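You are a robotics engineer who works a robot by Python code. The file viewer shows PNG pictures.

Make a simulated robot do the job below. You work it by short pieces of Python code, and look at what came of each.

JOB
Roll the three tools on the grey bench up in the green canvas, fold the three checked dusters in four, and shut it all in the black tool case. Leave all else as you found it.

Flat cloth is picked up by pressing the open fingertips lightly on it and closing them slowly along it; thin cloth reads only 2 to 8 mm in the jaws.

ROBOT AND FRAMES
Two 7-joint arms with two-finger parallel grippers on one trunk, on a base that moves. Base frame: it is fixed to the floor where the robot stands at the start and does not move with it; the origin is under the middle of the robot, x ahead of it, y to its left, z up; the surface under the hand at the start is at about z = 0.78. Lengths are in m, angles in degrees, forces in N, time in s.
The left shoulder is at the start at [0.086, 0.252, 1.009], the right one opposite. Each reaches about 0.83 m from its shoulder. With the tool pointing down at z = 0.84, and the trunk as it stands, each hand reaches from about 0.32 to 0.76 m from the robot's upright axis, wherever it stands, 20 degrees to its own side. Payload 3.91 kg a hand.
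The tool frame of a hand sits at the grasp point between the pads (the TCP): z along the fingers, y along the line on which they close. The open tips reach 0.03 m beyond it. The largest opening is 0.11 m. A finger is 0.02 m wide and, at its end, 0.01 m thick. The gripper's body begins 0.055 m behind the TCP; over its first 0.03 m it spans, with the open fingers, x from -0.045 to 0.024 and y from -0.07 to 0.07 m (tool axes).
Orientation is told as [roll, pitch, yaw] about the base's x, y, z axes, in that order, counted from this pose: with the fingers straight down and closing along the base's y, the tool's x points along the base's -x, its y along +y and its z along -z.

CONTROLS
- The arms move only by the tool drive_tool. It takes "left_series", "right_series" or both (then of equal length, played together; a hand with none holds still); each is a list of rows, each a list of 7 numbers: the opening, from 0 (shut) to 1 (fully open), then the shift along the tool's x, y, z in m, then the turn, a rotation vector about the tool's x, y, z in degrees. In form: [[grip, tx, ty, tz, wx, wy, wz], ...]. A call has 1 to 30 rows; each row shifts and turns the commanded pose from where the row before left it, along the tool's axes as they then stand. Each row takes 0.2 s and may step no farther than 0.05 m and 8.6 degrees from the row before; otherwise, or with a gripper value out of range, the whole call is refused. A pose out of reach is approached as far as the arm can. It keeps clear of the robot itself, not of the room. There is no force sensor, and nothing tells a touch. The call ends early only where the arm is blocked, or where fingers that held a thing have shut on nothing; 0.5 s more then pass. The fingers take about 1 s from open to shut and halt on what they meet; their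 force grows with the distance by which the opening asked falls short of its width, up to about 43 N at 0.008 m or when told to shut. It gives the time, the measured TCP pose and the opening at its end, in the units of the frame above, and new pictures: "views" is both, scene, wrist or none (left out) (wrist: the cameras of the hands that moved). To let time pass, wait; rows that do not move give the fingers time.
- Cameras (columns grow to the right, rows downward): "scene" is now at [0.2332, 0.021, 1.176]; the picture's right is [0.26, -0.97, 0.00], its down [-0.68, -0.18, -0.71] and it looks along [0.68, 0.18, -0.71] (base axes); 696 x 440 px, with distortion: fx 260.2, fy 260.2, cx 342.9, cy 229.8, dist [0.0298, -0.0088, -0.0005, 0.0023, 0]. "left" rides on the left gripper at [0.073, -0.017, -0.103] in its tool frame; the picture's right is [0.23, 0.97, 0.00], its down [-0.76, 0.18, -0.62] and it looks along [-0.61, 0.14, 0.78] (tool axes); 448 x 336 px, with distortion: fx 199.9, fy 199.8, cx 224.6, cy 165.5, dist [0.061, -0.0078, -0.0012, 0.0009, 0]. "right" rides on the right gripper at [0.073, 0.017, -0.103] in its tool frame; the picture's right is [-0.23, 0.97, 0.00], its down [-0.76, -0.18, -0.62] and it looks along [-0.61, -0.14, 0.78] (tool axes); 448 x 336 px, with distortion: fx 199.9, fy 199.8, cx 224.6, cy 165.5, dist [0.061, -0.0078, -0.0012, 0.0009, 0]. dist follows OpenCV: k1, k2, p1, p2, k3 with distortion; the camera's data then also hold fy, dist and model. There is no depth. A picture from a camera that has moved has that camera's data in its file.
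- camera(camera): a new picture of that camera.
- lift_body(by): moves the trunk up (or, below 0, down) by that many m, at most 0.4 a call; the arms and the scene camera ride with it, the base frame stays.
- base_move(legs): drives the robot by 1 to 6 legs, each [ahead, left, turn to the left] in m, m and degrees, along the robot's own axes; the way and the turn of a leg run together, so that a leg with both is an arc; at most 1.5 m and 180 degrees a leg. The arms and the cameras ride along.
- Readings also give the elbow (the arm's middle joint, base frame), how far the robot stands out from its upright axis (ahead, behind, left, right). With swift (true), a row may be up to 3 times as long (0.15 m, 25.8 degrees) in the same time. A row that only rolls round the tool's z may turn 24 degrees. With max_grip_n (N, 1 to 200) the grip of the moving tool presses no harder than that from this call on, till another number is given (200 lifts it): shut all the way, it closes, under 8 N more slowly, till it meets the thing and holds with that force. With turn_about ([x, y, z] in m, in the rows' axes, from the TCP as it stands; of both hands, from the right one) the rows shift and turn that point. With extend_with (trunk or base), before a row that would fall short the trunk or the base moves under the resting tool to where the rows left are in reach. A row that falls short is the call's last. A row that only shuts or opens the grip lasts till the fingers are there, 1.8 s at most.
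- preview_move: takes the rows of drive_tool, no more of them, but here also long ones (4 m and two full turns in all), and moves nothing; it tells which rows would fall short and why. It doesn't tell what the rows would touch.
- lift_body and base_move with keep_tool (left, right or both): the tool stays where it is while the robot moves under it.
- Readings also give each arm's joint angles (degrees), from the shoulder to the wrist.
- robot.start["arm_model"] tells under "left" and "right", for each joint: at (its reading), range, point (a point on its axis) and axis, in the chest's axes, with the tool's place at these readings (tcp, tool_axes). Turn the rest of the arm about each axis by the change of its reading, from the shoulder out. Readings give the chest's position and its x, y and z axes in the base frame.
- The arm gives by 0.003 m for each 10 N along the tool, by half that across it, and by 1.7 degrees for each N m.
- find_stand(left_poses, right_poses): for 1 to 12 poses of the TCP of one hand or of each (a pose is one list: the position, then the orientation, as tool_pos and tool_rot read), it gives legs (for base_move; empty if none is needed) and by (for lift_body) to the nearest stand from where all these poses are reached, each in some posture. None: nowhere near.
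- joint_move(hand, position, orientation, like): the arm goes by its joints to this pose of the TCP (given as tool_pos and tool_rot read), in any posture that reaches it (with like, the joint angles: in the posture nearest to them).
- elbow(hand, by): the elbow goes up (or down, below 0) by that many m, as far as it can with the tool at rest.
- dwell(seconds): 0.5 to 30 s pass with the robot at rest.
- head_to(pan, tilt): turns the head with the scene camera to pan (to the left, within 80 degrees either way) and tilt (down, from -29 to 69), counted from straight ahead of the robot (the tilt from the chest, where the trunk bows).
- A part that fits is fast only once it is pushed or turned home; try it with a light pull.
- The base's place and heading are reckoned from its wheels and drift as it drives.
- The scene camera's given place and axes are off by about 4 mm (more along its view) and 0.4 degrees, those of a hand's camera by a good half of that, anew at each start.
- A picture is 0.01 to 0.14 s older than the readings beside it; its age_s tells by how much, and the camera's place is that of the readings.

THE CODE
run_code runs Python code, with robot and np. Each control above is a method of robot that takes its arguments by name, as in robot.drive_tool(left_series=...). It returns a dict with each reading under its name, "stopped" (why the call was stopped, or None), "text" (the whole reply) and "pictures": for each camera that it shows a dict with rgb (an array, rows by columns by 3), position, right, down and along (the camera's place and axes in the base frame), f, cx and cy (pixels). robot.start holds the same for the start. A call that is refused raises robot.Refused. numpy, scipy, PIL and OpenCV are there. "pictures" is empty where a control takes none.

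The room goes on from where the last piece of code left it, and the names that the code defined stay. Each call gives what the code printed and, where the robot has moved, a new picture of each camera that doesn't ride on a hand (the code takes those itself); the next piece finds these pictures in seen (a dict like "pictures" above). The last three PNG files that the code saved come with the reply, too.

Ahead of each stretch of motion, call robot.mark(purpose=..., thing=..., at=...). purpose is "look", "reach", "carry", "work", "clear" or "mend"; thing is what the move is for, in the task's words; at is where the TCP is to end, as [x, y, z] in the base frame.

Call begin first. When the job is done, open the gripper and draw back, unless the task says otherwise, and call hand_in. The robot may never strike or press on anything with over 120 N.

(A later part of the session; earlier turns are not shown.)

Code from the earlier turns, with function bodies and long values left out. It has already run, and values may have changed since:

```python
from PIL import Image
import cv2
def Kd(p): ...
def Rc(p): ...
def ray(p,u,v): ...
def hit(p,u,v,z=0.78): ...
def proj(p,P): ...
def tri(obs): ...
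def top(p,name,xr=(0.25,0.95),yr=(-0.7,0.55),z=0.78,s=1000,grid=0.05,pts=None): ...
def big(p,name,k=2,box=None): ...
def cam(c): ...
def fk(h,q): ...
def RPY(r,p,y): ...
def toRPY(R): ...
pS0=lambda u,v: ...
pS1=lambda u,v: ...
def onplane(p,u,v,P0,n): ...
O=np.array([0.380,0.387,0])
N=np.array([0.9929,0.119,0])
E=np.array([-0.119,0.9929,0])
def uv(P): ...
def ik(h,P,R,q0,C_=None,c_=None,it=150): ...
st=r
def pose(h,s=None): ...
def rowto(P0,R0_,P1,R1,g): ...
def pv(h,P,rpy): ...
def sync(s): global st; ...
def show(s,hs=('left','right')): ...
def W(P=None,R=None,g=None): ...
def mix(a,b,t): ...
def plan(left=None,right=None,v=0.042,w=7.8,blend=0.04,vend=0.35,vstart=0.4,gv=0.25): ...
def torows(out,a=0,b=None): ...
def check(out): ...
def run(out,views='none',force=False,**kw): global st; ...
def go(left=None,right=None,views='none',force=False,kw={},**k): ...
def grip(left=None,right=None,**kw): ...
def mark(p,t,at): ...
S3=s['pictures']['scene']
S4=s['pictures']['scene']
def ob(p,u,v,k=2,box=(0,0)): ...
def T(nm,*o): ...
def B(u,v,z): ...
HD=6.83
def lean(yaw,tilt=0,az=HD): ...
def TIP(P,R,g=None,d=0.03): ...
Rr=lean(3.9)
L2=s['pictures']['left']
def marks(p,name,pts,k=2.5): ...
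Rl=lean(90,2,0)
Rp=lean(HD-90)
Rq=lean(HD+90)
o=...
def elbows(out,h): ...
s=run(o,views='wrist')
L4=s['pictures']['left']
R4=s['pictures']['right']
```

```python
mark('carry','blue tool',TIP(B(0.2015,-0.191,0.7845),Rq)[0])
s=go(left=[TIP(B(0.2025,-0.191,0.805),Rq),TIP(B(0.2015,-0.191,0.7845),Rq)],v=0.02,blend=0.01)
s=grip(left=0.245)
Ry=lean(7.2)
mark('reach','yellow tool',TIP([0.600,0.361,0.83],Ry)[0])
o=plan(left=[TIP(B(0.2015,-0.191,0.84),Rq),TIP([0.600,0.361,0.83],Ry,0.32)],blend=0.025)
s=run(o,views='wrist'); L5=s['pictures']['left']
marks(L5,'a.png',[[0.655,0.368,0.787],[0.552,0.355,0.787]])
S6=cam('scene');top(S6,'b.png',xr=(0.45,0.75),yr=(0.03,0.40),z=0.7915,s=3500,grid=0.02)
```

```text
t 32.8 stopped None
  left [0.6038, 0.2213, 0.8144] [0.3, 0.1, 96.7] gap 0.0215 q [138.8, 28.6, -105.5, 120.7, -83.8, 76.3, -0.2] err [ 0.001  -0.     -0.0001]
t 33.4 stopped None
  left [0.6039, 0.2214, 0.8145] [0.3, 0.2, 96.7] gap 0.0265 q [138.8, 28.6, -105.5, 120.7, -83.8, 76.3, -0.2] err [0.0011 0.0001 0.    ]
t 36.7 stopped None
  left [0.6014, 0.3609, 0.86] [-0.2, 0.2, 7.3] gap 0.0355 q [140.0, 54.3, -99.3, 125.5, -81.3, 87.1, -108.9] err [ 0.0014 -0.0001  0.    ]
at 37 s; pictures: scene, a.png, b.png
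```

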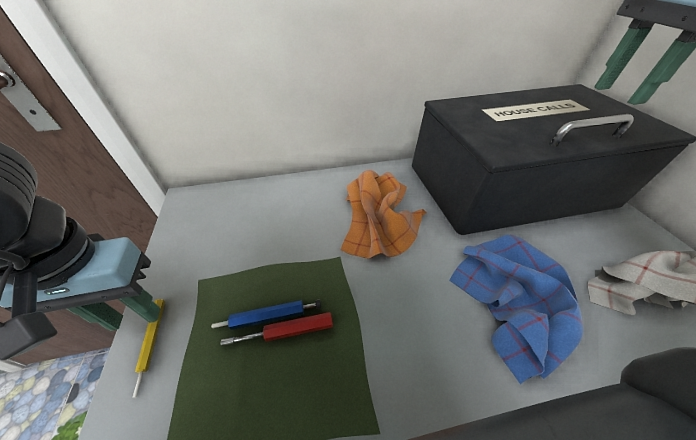

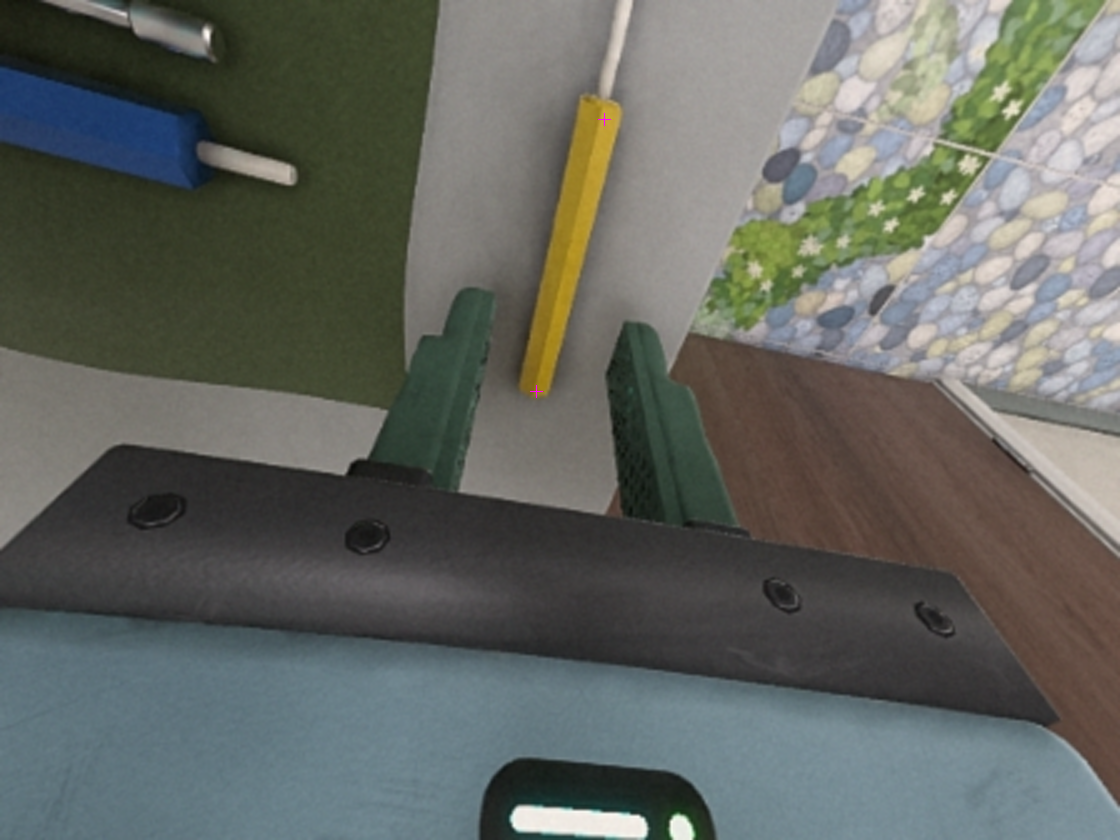

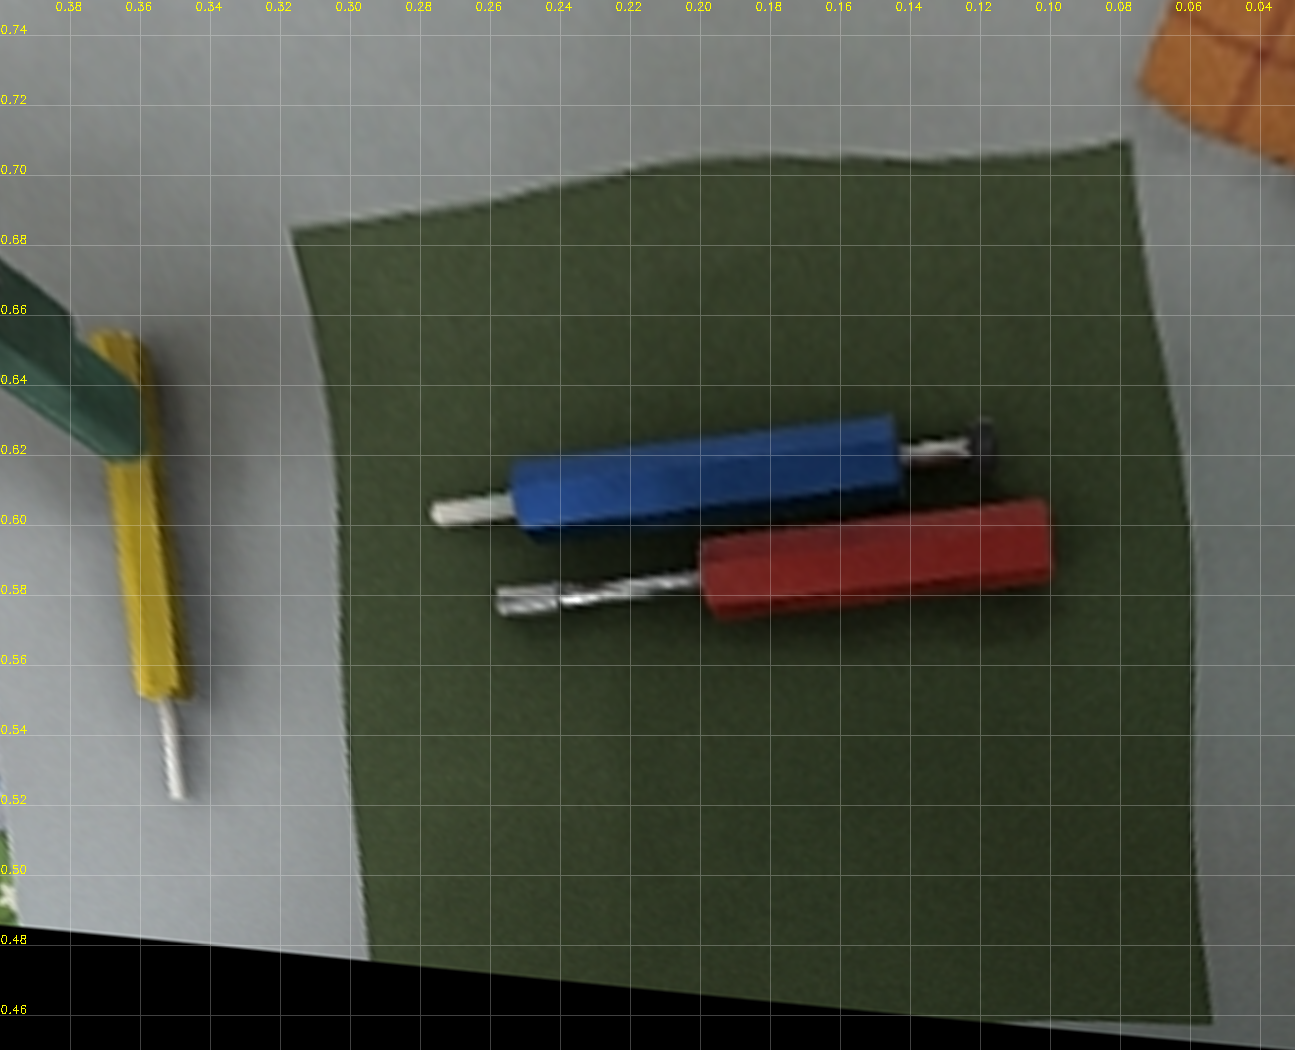

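```python
mark('reach','yellow tool',TIP([0.596,0.3598,0.7808],Ry)[0])
s=go(left=[TIP([0.596,0.3598,0.7808],Ry)],v=0.025)
s=grip(left=0,max_grip_n=15)
assert s['left_finger_gap']>0.009
mark('carry','yellow tool',TIP(B(0.1885,-0.234,0.803),Rq)[0])
s=go(left=[TIP([0.596,0.355,0.84],Ry),TIP(B(0.1885,-0.23,0.845),Rq),TIP(B(0.1885,-0.234,0.803),Rq)],blend=0.025,vend=0.2,views='wrist')
big(s['pictures']['left'],'a.png',2.5)
```

```text
t 37.8 stopped None
  left [0.5974, 0.3599, 0.8122] [-0.2, 0.1, 7.5] gap 0.0355 q [134.2, 54.5, -101.8, 126.8, -88.4, 83.1, -107.4] err [0.0014 0.0001 0.0014]
t 39.8 stopped None
  left [0.5974, 0.3592, 0.8122] [-0.3, 0.1, 7.0] gap 0.0135 q [134.0, 54.5, -101.7, 126.9, -88.4, 83.1, -107.8] err [ 0.0014 -0.0006  0.0014]
t 43.3 stopped None
  left [0.5958, 0.1765, 0.8326] [0.0, 0.0, 96.7] gap 0.0135 q [141.3, 20.9, -104.0, 118.4, -80.3, 75.9, 4.6] err [ 0.0008 -0.0006 -0.0004]
at 43 s; pictures: scene, a.png
```

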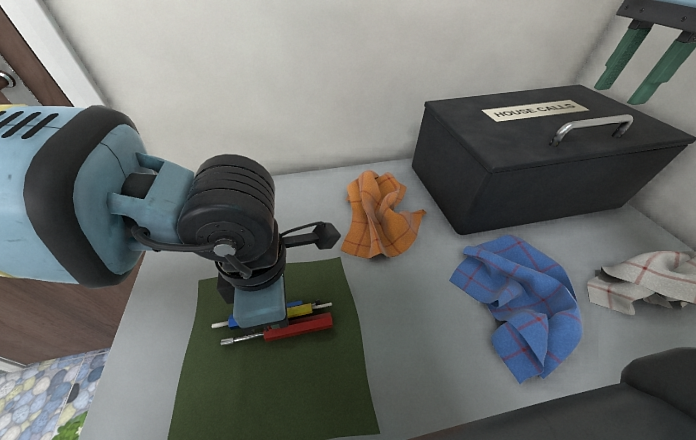

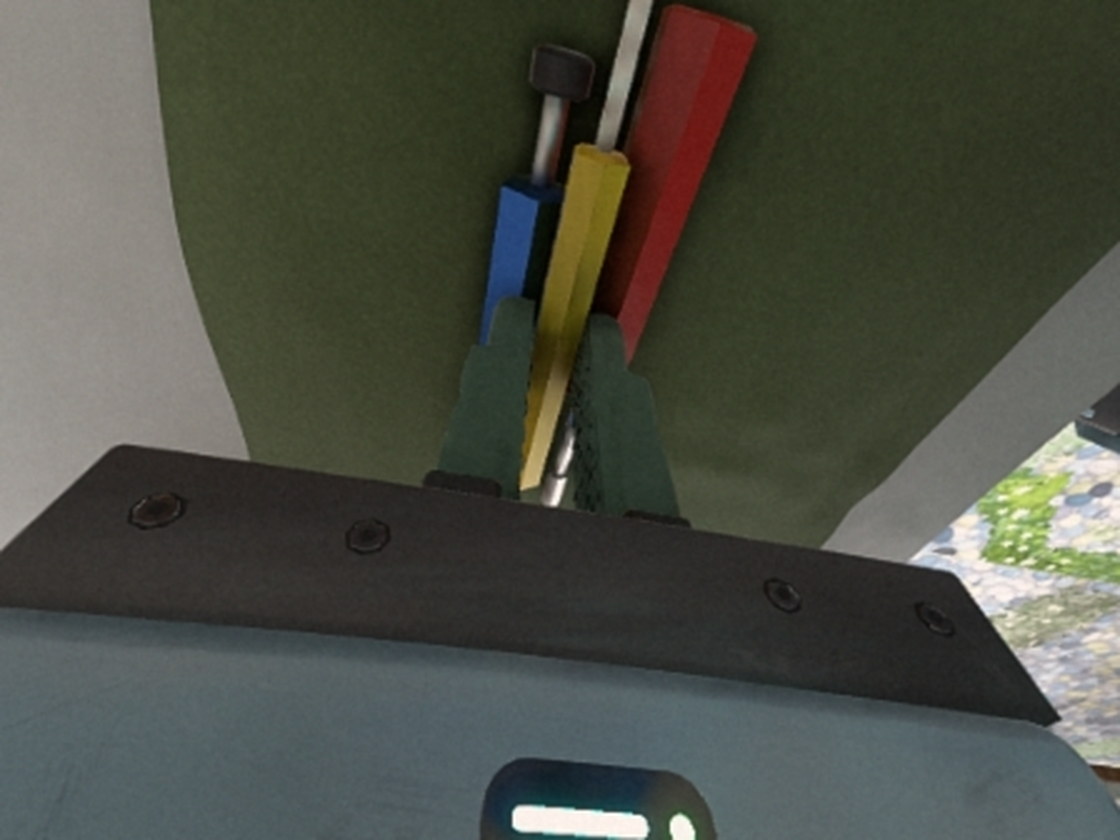

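```python
mark('clear','yellow tool',TIP(B(0.27,-0.11,0.88),lean(HD))[0])
s=grip(left=0.2)
s=go(left=[TIP(B(0.1885,-0.234,0.85),Rq),TIP(B(0.27,-0.11,0.88),lean(HD),0.35)],blend=0.03)
S7=cam('scene')
T('label FR',ob(R4,793,401,2.5),ob(S4,1178,218))
T('label BR',ob(R4,904,381,2.5),ob(S4,1144,200))
T('foot L',ob(R4,524,68,2.5),ob(S4,1107,288))
# bar: intersect the planes of its centre line in two views
def plane(o1,o2):
    n_=np.cross(ray(*o1),ray(*o2)); n_/=np.linalg.norm(n_); return n_,n_@o1[0]['position']
def line2(pa,pb,v):
    X=np.linalg.solve(np.array([pa[0],pb[0],E]),np.array([pa[1],pb[1],O@E+v])); return uv(X)
pa=plane(ob(R4,528,150,2.5),ob(R4,585,380,2.5)); pb=plane(ob(S4,880,269,5,(400,70)),ob(S4,1130,239,5,(400,70)))
print('bar',line2(pa,pb,-0.74),line2(pa,pb,-0.81))
pa=plane(ob(R4,398,0,2.5),ob(R4,558,488,2.5)); pb=plane(ob(S4,470,507,5,(400,70)),ob(S4,1440,362,5,(400,70)))
print('front edge',line2(pa,pb,-0.7),line2(pa,pb,-0.9))
pa=plane(ob(R4,1117,252,2.5),ob(R4,1016,465,2.5)); pb=plane(ob(S4,135,159,5,(400,70)),ob(S4,900,72,5,(400,70)))
print('back edge',line2(pa,pb,-0.8),line2(pa,pb,-0.9))
print('bench back edge / wall',uv(hit(*ob(L2,386,100,2.5),z=0.781)),uv(hit(*ob(L2,386,330,2.5),z=0.781)))
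for z in (0.78,0.76,0.74): print(uv(hit(*ob(L2,368,200,2.5),z=z)))
print(uv(L2['position']))
big(S7,'a.png',5,(170,240,400,440)); big(L2,'b.png',5,(100,0,260,180))
```

```text
t 43.8 stopped None
  left [0.5958, 0.1765, 0.8327] [0.0, 0.0, 96.8] gap 0.0215 q [141.3, 20.9, -104.0, 118.4, -80.3, 75.9, 4.7] err [ 0.0008 -0.0006 -0.0003]
t 47.0 stopped None
  left [0.6617, 0.3098, 0.9099] [-0.2, 0.1, 6.6] gap 0.0385 q [140.5, 40.4, -93.0, 110.1, -76.6, 92.4, -110.3] err [ 0.0005 -0.0001 -0.0001]
label FR [ 0.903  -0.4287  0.9445] uv [ 0.4222 -0.8722  0.9445] [0.0043 0.0043]
label BR [ 0.9532 -0.4278  0.9413] uv [ 0.4721 -0.8773  0.9413] [0.0013 0.0013]
foot L [ 0.7901 -0.2814  0.9439] uv [ 0.3277 -0.7125  0.9439] [0.0019 0.0019]
bar [ 0.3246 -0.74    0.9784] [ 0.3246 -0.81    0.9779]
front edge [ 0.2916 -0.7     0.9375] [ 0.2893 -0.9     0.9405]
back edge [ 0.5365 -0.8     0.9429] [ 0.535  -0.9     0.9441]
bench back edge / wall [ 0.5809 -0.1326  0.781 ] [ 0.5805 -0.0435  0.781 ]
[ 0.5883 -0.0978  0.78  ]
[ 0.5973 -0.0904  0.76  ]
[ 0.6063 -0.0829  0.74  ]
[ 0.5008 -0.17    0.9742]
at 47 s; pictures: scene, a.png, b.png
```

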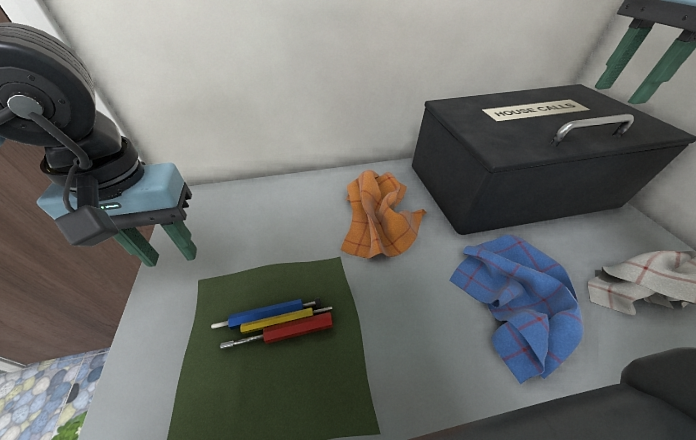

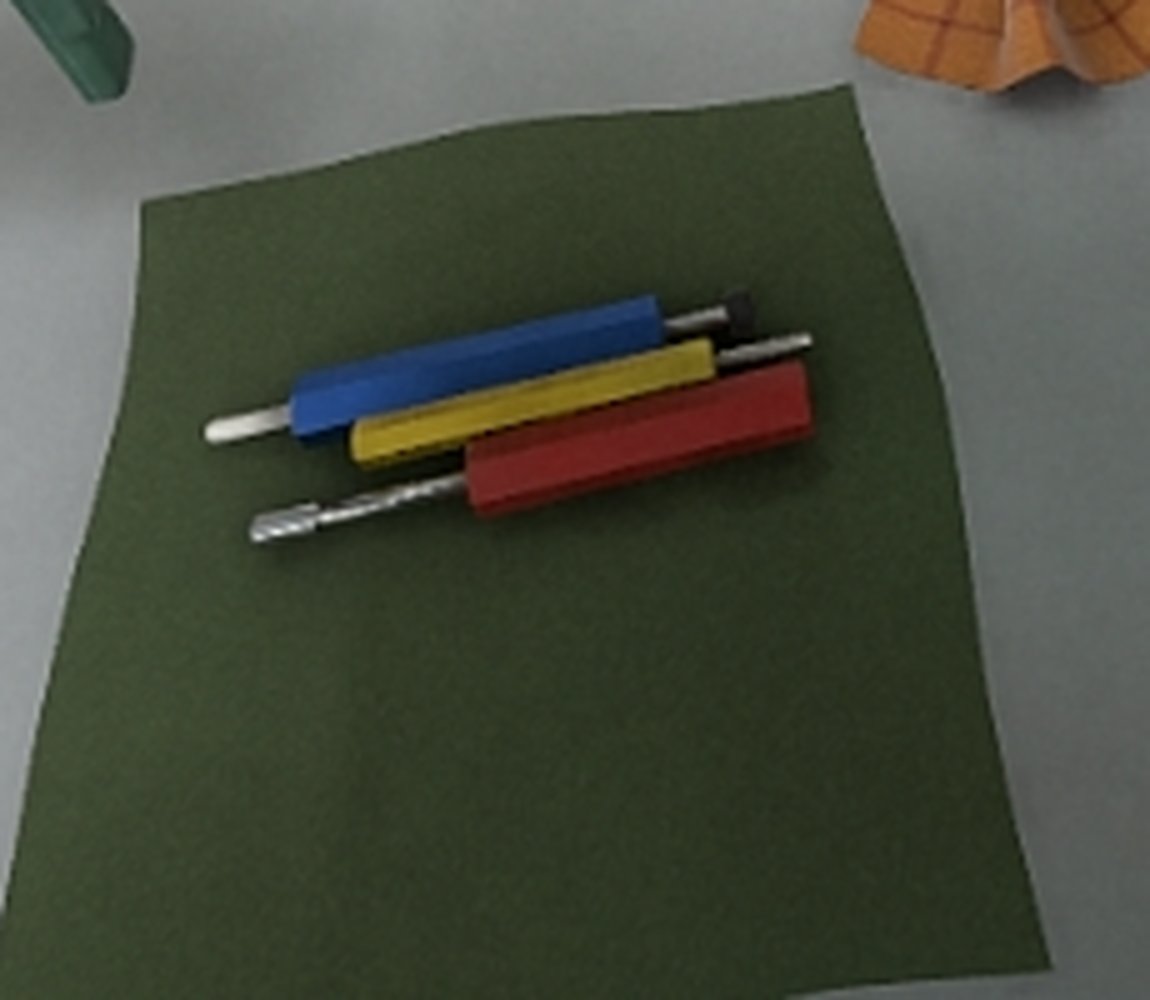

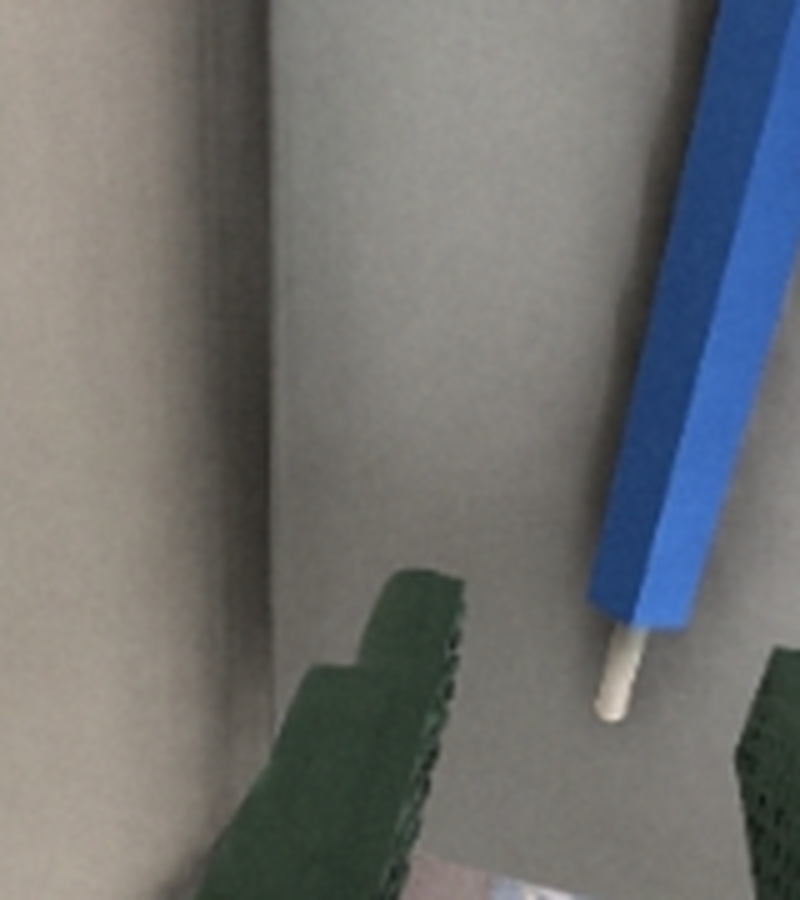

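```python
Pm,Rm=pose('right')
Rn=cam('right')
ys=np.arange(-0.085,0.085,0.0002); zs=np.arange(0.045,-0.075,-0.0002)
Z,Y=np.meshgrid(zs,ys,indexing='ij')
pts=Pm+np.stack([np.full(Z.size,0.010),Y.ravel(),Z.ravel()],1)@Rm.T
q=proj(Rn,pts).astype(np.float32)
im=cv2.remap(Rn['rgb'],q[:,0].reshape(Z.shape),q[:,1].reshape(Z.shape),cv2.INTER_CUBIC)
for z in np.arange(-0.07,0.045,0.01):
    r_=int((0.045-z)/0.0002); cv2.line(im,(0,r_),(im.shape[1],r_),(255,255,0),1); cv2.putText(im,'%.2f'%z,(0,r_-2),0,0.4,(255,255,0),1)
for y in np.arange(-0.08,0.085,0.01):
    c_=int((y+0.085)/0.0002); cv2.line(im,(c_,0),(c_,im.shape[0]),(255,255,0),1); cv2.putText(im,'%.2f'%y,(c_,10),0,0.4,(255,255,0),1)
Image.fromarray(im).save('a.png')
im=Image.fromarray(np.clip((S3['rgb']/255.)**0.5*255,0,255).astype(np.uint8)).crop((480,70,570,130)).resize((1080,720),Image.LANCZOS); im.save('b.png')
im=Image.fromarray(np.clip((S7['rgb']/255.)**0.5*255,0,255).astype(np.uint8)).crop((410,85,530,190)).resize((1080,945),Image.LANCZOS); im.save('c.png')
```

```text
at 47 s; pictures: a.png, b.png, c.png
```

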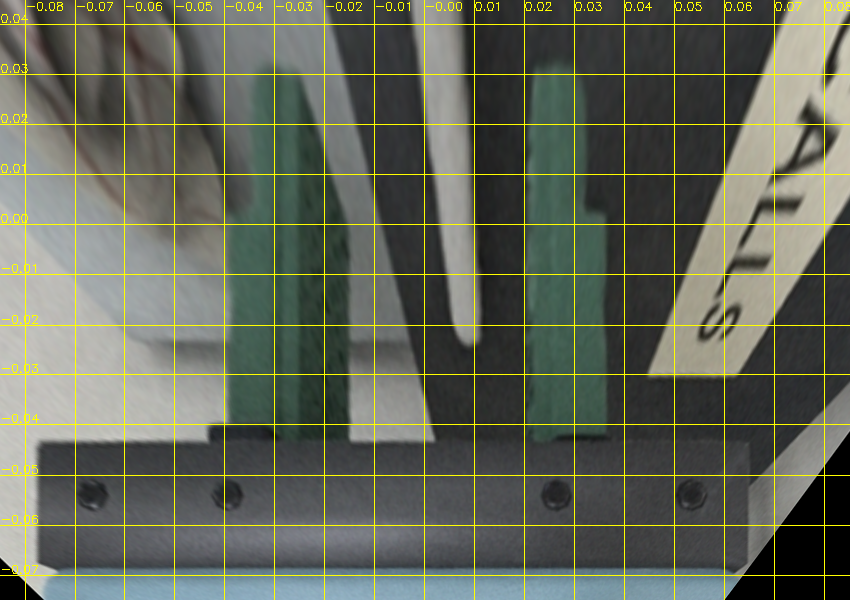

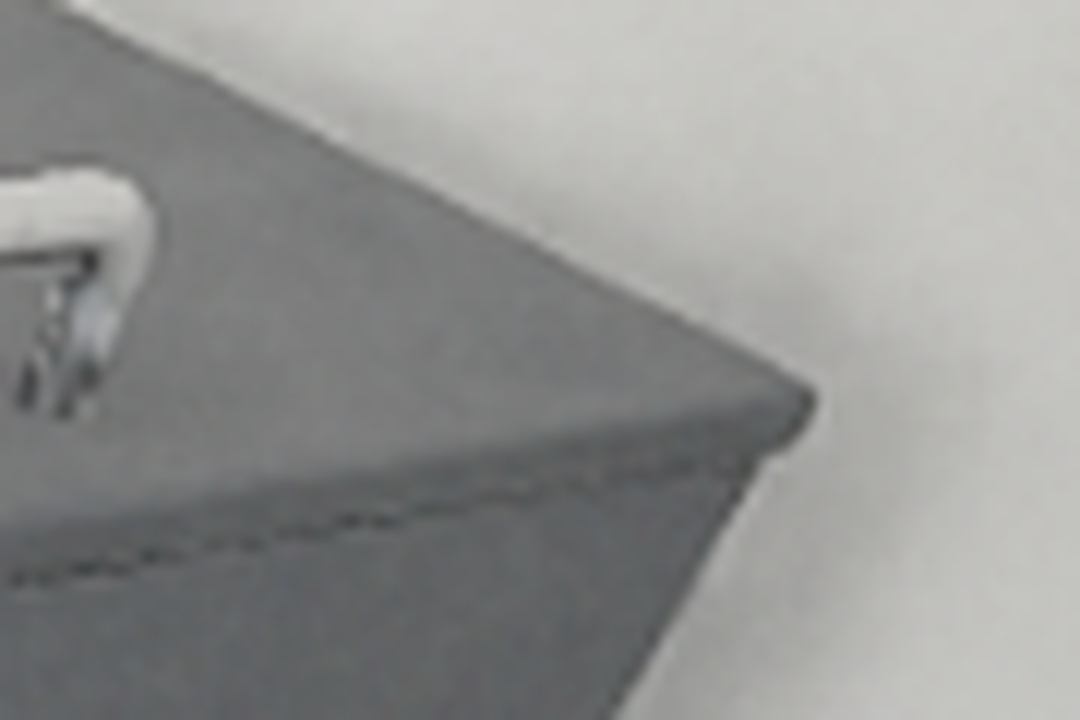

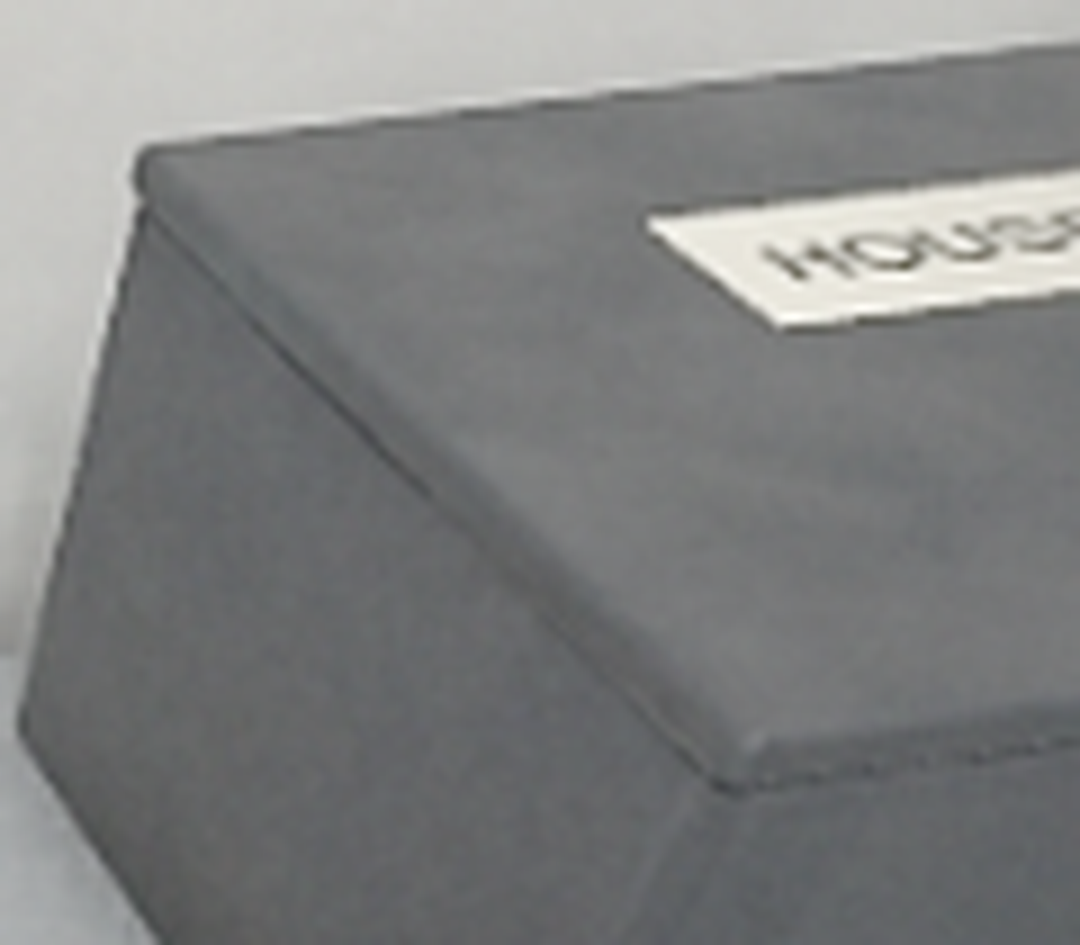

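```python
HG=np.array([0.534,0.936]); VH=-0.773
def lidpt(rho,off,th):
    t=np.radians(th); return HG+rho*np.array([-np.cos(t),np.sin(t)])+off*np.array([np.sin(t),np.cos(t)])
def an(e): e=np.radians(e); return np.array([np.cos(e),-np.sin(e)]),np.array([np.sin(e),np.cos(e)])
def byU(U,e,g,v=None):
    a,n=an(e);Tt=np.array(U)-g/2*n; return TIP(B(Tt[0],VH if v is None else v,Tt[1]),lean(HD-90,90-e),g/0.11)
def byL(Lp,e,g,v=None):
    a,n=an(e); return byU(np.array(Lp)+g*n,e,g,v)
def hook(th,e,g,ins=0.021):
    a,n=an(e); return byU(lidpt(0.2094,0.042,th)+ins*a-0.016*n,e,g)
def draw2d(frames,name):
    ims=[]
    for (P,R,g),th in frames:
        im=np.full((480,480,3),255,np.uint8); f=lambda p:(int((p[0]-0.15)*1000),int((1.3-p[1])*1000))
        poly=lambda l,c:cv2.polylines(im,[np.array([f(p) for p in l])],True,c,1)
        poly([(0.295,0.78),(0.295,0.933),(0.534,0.933),(0.534,0.78)],(0,0,0)); poly([(0.59,0.78),(0.59,1.3)],(255,0,0))
        poly([lidpt(0,-0.003,th),lidpt(0.243,-0.003,th),lidpt(0.243,0.0075,th),lidpt(0,0.0075,th)],(0,0,255)); cv2.circle(im,f(lidpt(0.2094,0.042,th)),6,(0,0,255),1)
        w=lambda y,z:uv(P+R@np.array([0,y,z]))[[0,2]]; h=g*0.055
        for sg in (1,-1): poly([w(sg*h,-0.055),w(sg*h,0.03),w(sg*(h+.01),0.03),w(sg*(h+.01),0),w(sg*(h+.015),0),w(sg*(h+.015),-0.055)],(0,128,0))
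        poly([w(-.07,-.055),w(.07,-.055),w(.07,-.12),w(-.07,-.12)],(0,128,128)); cv2.putText(im,str(th),(5,20),0,0.6,(0,0,0),1); ims.append(im)
    while len(ims)%4: ims.append(np.full((480,480,3),255,np.uint8))
    Image.fromarray(np.vstack([np.hstack(ims[i:i+4]) for i in range(0,len(ims),4)])).save(name)
appr=[byU((0.288,1.012),50,0.10),byU((0.294,0.972),33,0.10),byU((0.329,0.9495),33,0.10)]
up=[(hook(0,33,0.1),0),(hook(6,39,0.1),6),(hook(14,45,0.1),14),(hook(24,45,0.095),24),(hook(34,45,0.065),34),(hook(45,45,0.036),45)]
push=[(byL(lidpt(0.222,-0.003,48),44,0.036),48),(byL(lidpt(0.215,-0.003,62),32,0.05),62),(byL(lidpt(0.21,-0.003,88),22,0.055),88)]
draw2d([(a,0) for a in appr]+up+push,'a.png')
o=plan(right=appr+[u_[0] for u_ in up+push],blend=0.01); print(check(o)); print(elbows(o,'right')[::4].round(3))
```

```text
every row is in reach
[[   0.025   -0.813    1.093    0.     154.003   63.426  -92.326   76.672
   -83.69   111.187  -76.044]
 [  -0.123   -0.862    1.014    0.     154.244   93.778  -88.635  116.332
   -91.674   85.382  -67.588]
 [  -0.165   -0.859    0.986    0.     148.772  102.153 -103.345  123.911
  -112.401   50.242  -61.103]
 [  -0.039   -0.845    1.062    0.     155.977   76.731  -91.78    96.102
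   -94.878   74.743  -70.126]
 [   0.024   -0.811    1.1      0.     155.421   62.864  -88.726   75.767
   -97.862   60.238  -75.347]]
at 47 s; pictures: scene, a.png
```

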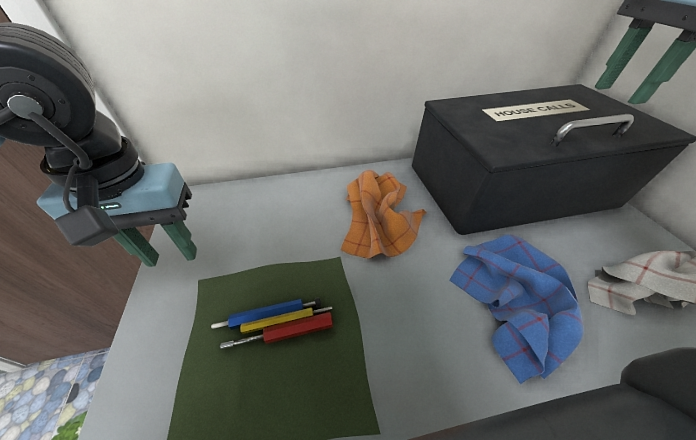

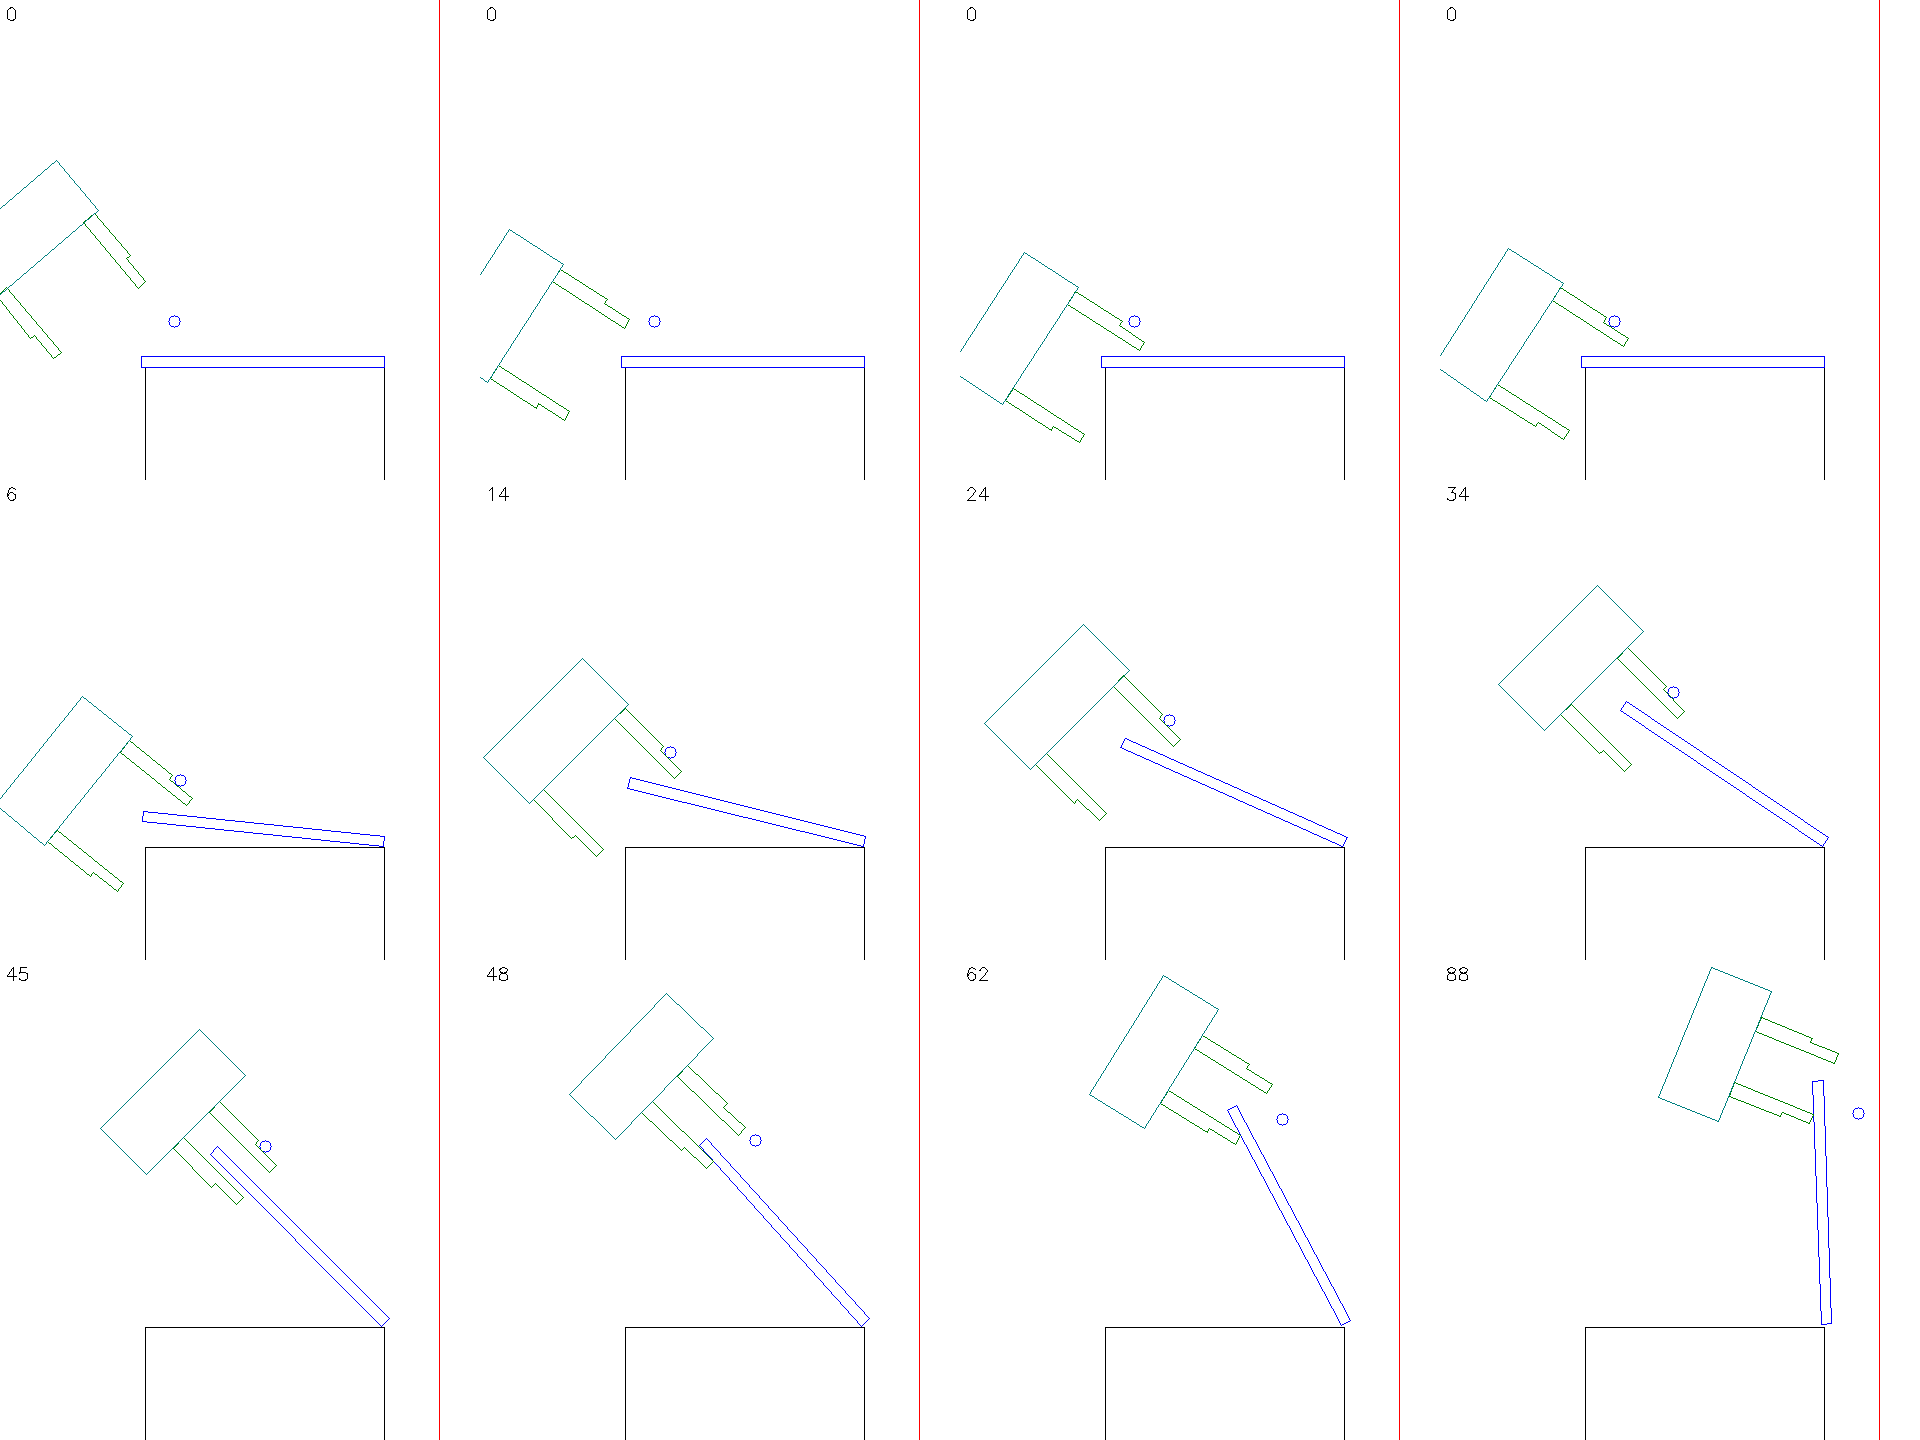

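```python
for u,v in [(155,303),(0,412),(0,125),(80,215)]:
    o_=ob(R4,u,v,2.5); d=ray(*o_); print((u,v),'dir',d@N,d@E,d[2],'wall',uv(onplane(*o_,B(0,-1.0,0),E)),'floor',uv(hit(*o_,z=0)))
print(uv(R4['position']))
big(Rn,'a.png',5,(0,0,200,200))
```

```text
(155, 303) dir -0.6754534159275991 -0.20396123838920624 -0.7086382549704653 wall [-0.6487 -1.      0.107 ] floor [-0.7506 -1.0308  0.    ]
(0, 412) dir -0.8077311335503288 -0.24651093959100406 -0.5355472995384978 wall [-0.6382 -1.      0.4966] floor [-1.3872 -1.2286  0.    ]
(0, 125) dir -0.6922080574584419 0.02940714708507857 -0.7211024211711117 wall [ 7.3871 -1.      8.4855] floor [-0.7584 -0.654   0.    ]
(80, 215) dir -0.6883582842644407 -0.07690102462207406 -0.7212867521255654 wall [-2.3364 -1.     -1.6602] floor [-0.752 -0.823  0.   ]
[ 0.3424 -0.7007  1.1468]
at 47 s; pictures: a.png
```

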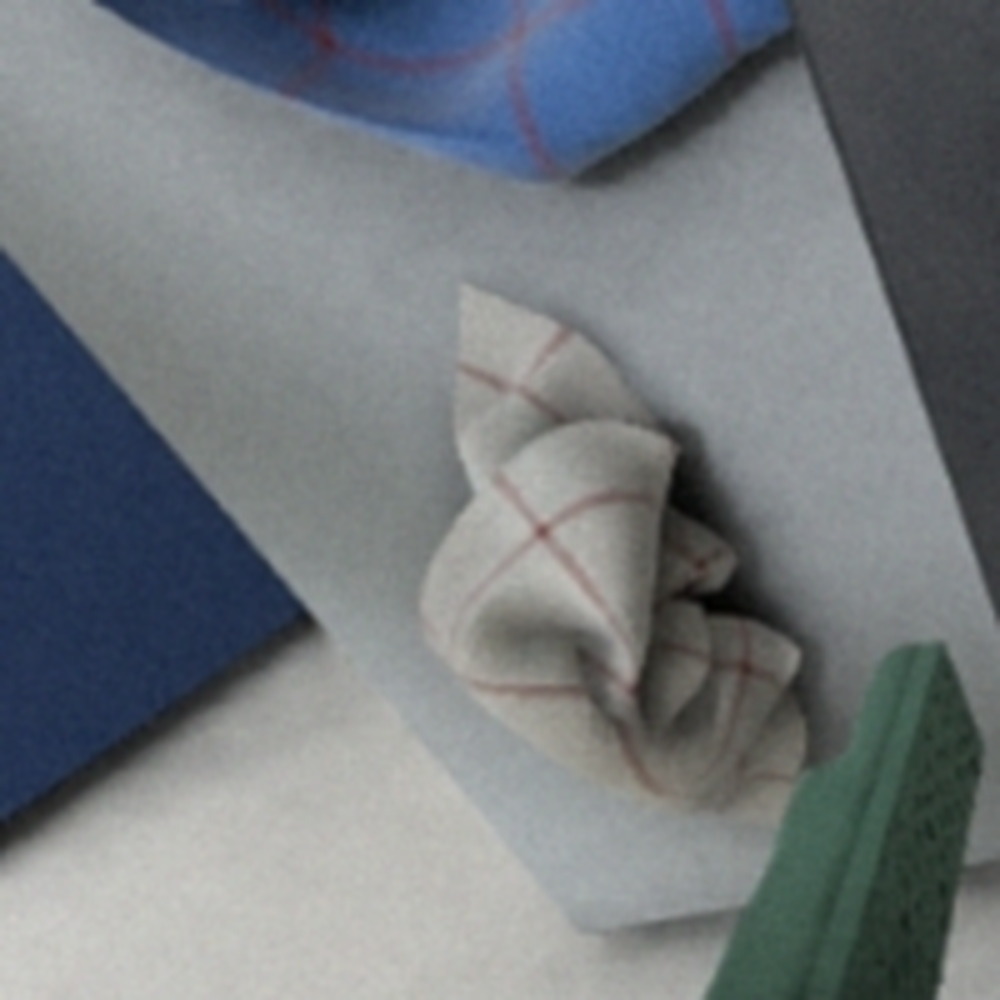

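```python
mark('reach','black tool case lid handle',appr[-1][0])
s=go(right=appr[:2]+[byU((0.327,0.951),33,0.10)],blend=0.015,vend=0.2,views='wrist',kw=dict(max_grip_n=200)); print(uv(s['right_elbow']))
R5=s['pictures']['right']
def bright(p,name,k=2.5,box=None,gam=0.6):
    q=dict(p); q['rgb']=np.clip((p['rgb']/255.)**gam*255,0,255).astype(np.uint8); big(q,name,k,box)
marks(R5,'a.png',[B(0.3246,v,0.978) for v in (-0.73,-0.773,-0.82)]+[B(0.292,v,0.94) for v in (-0.73,-0.773,-0.82)])
```

```text
t 49.5 stopped None
  right [0.7444, -0.3483, 0.9241] [57.1, 0.1, -83.3] gap 0.0988 q [143.2, 104.3, -101.3, 125.7, -115.8, 45.4, -58.9] err [-0.0002 -0.0005 -0.0013]
[-0.1794 -0.8577  0.9869]
at 49 s; pictures: scene, a.png
```

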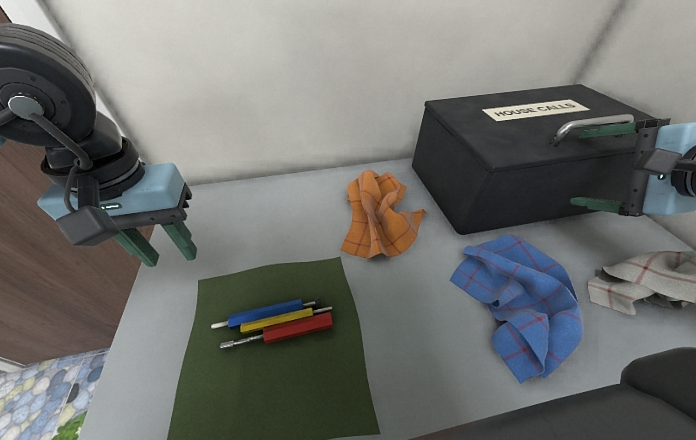

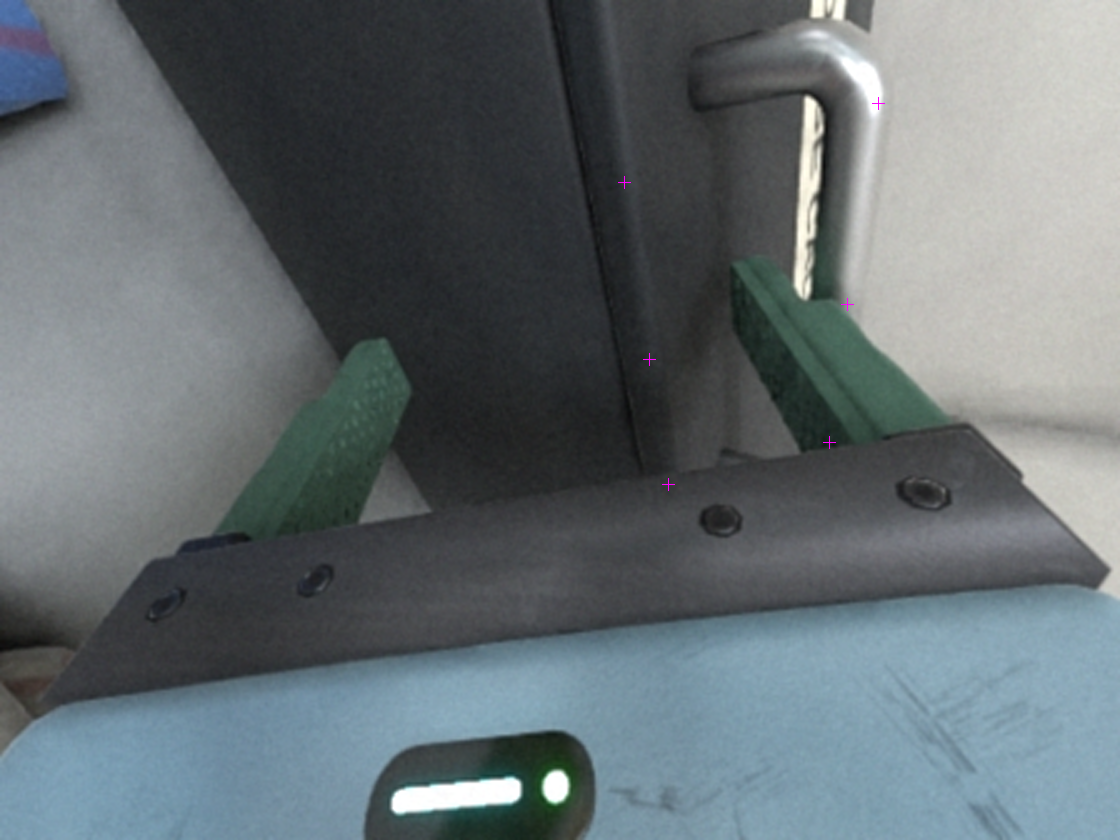

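```python
HG=np.array([0.535,0.933])
up=[hook(1,34,0.1),hook(6,39,0.1),hook(14,45,0.1),hook(25,45,0.095)]
mark('work','black tool case lid',up[-1][0])
s=go(right=up,blend=0.012,v=0.018,w=4,vstart=0.3,views='wrist')
R6=s['pictures']['right']
bp=lidpt(0.2094,0.042,25);ep=lidpt(0.243,0.002,25)
marks(R6,'a.png',[B(bp[0],v,bp[1]) for v in (-0.73,-0.773,-0.82)]+[B(ep[0],v,ep[1]) for v in (-0.73,-0.773,-0.82)])
bright(cam('scene'),'b.png',4,(380,0,696,260))
```

```text
t 51.4 stopped None
  right [0.7804, -0.3431, 1.0208] [45.1, 0.1, -83.1] gap 0.0968 q [147.4, 87.7, -86.6, 109.9, -97.5, 71.9, -66.9] err [-0.0011  0.0003 -0.0002]
at 51 s; pictures: scene, a.png, b.png
```

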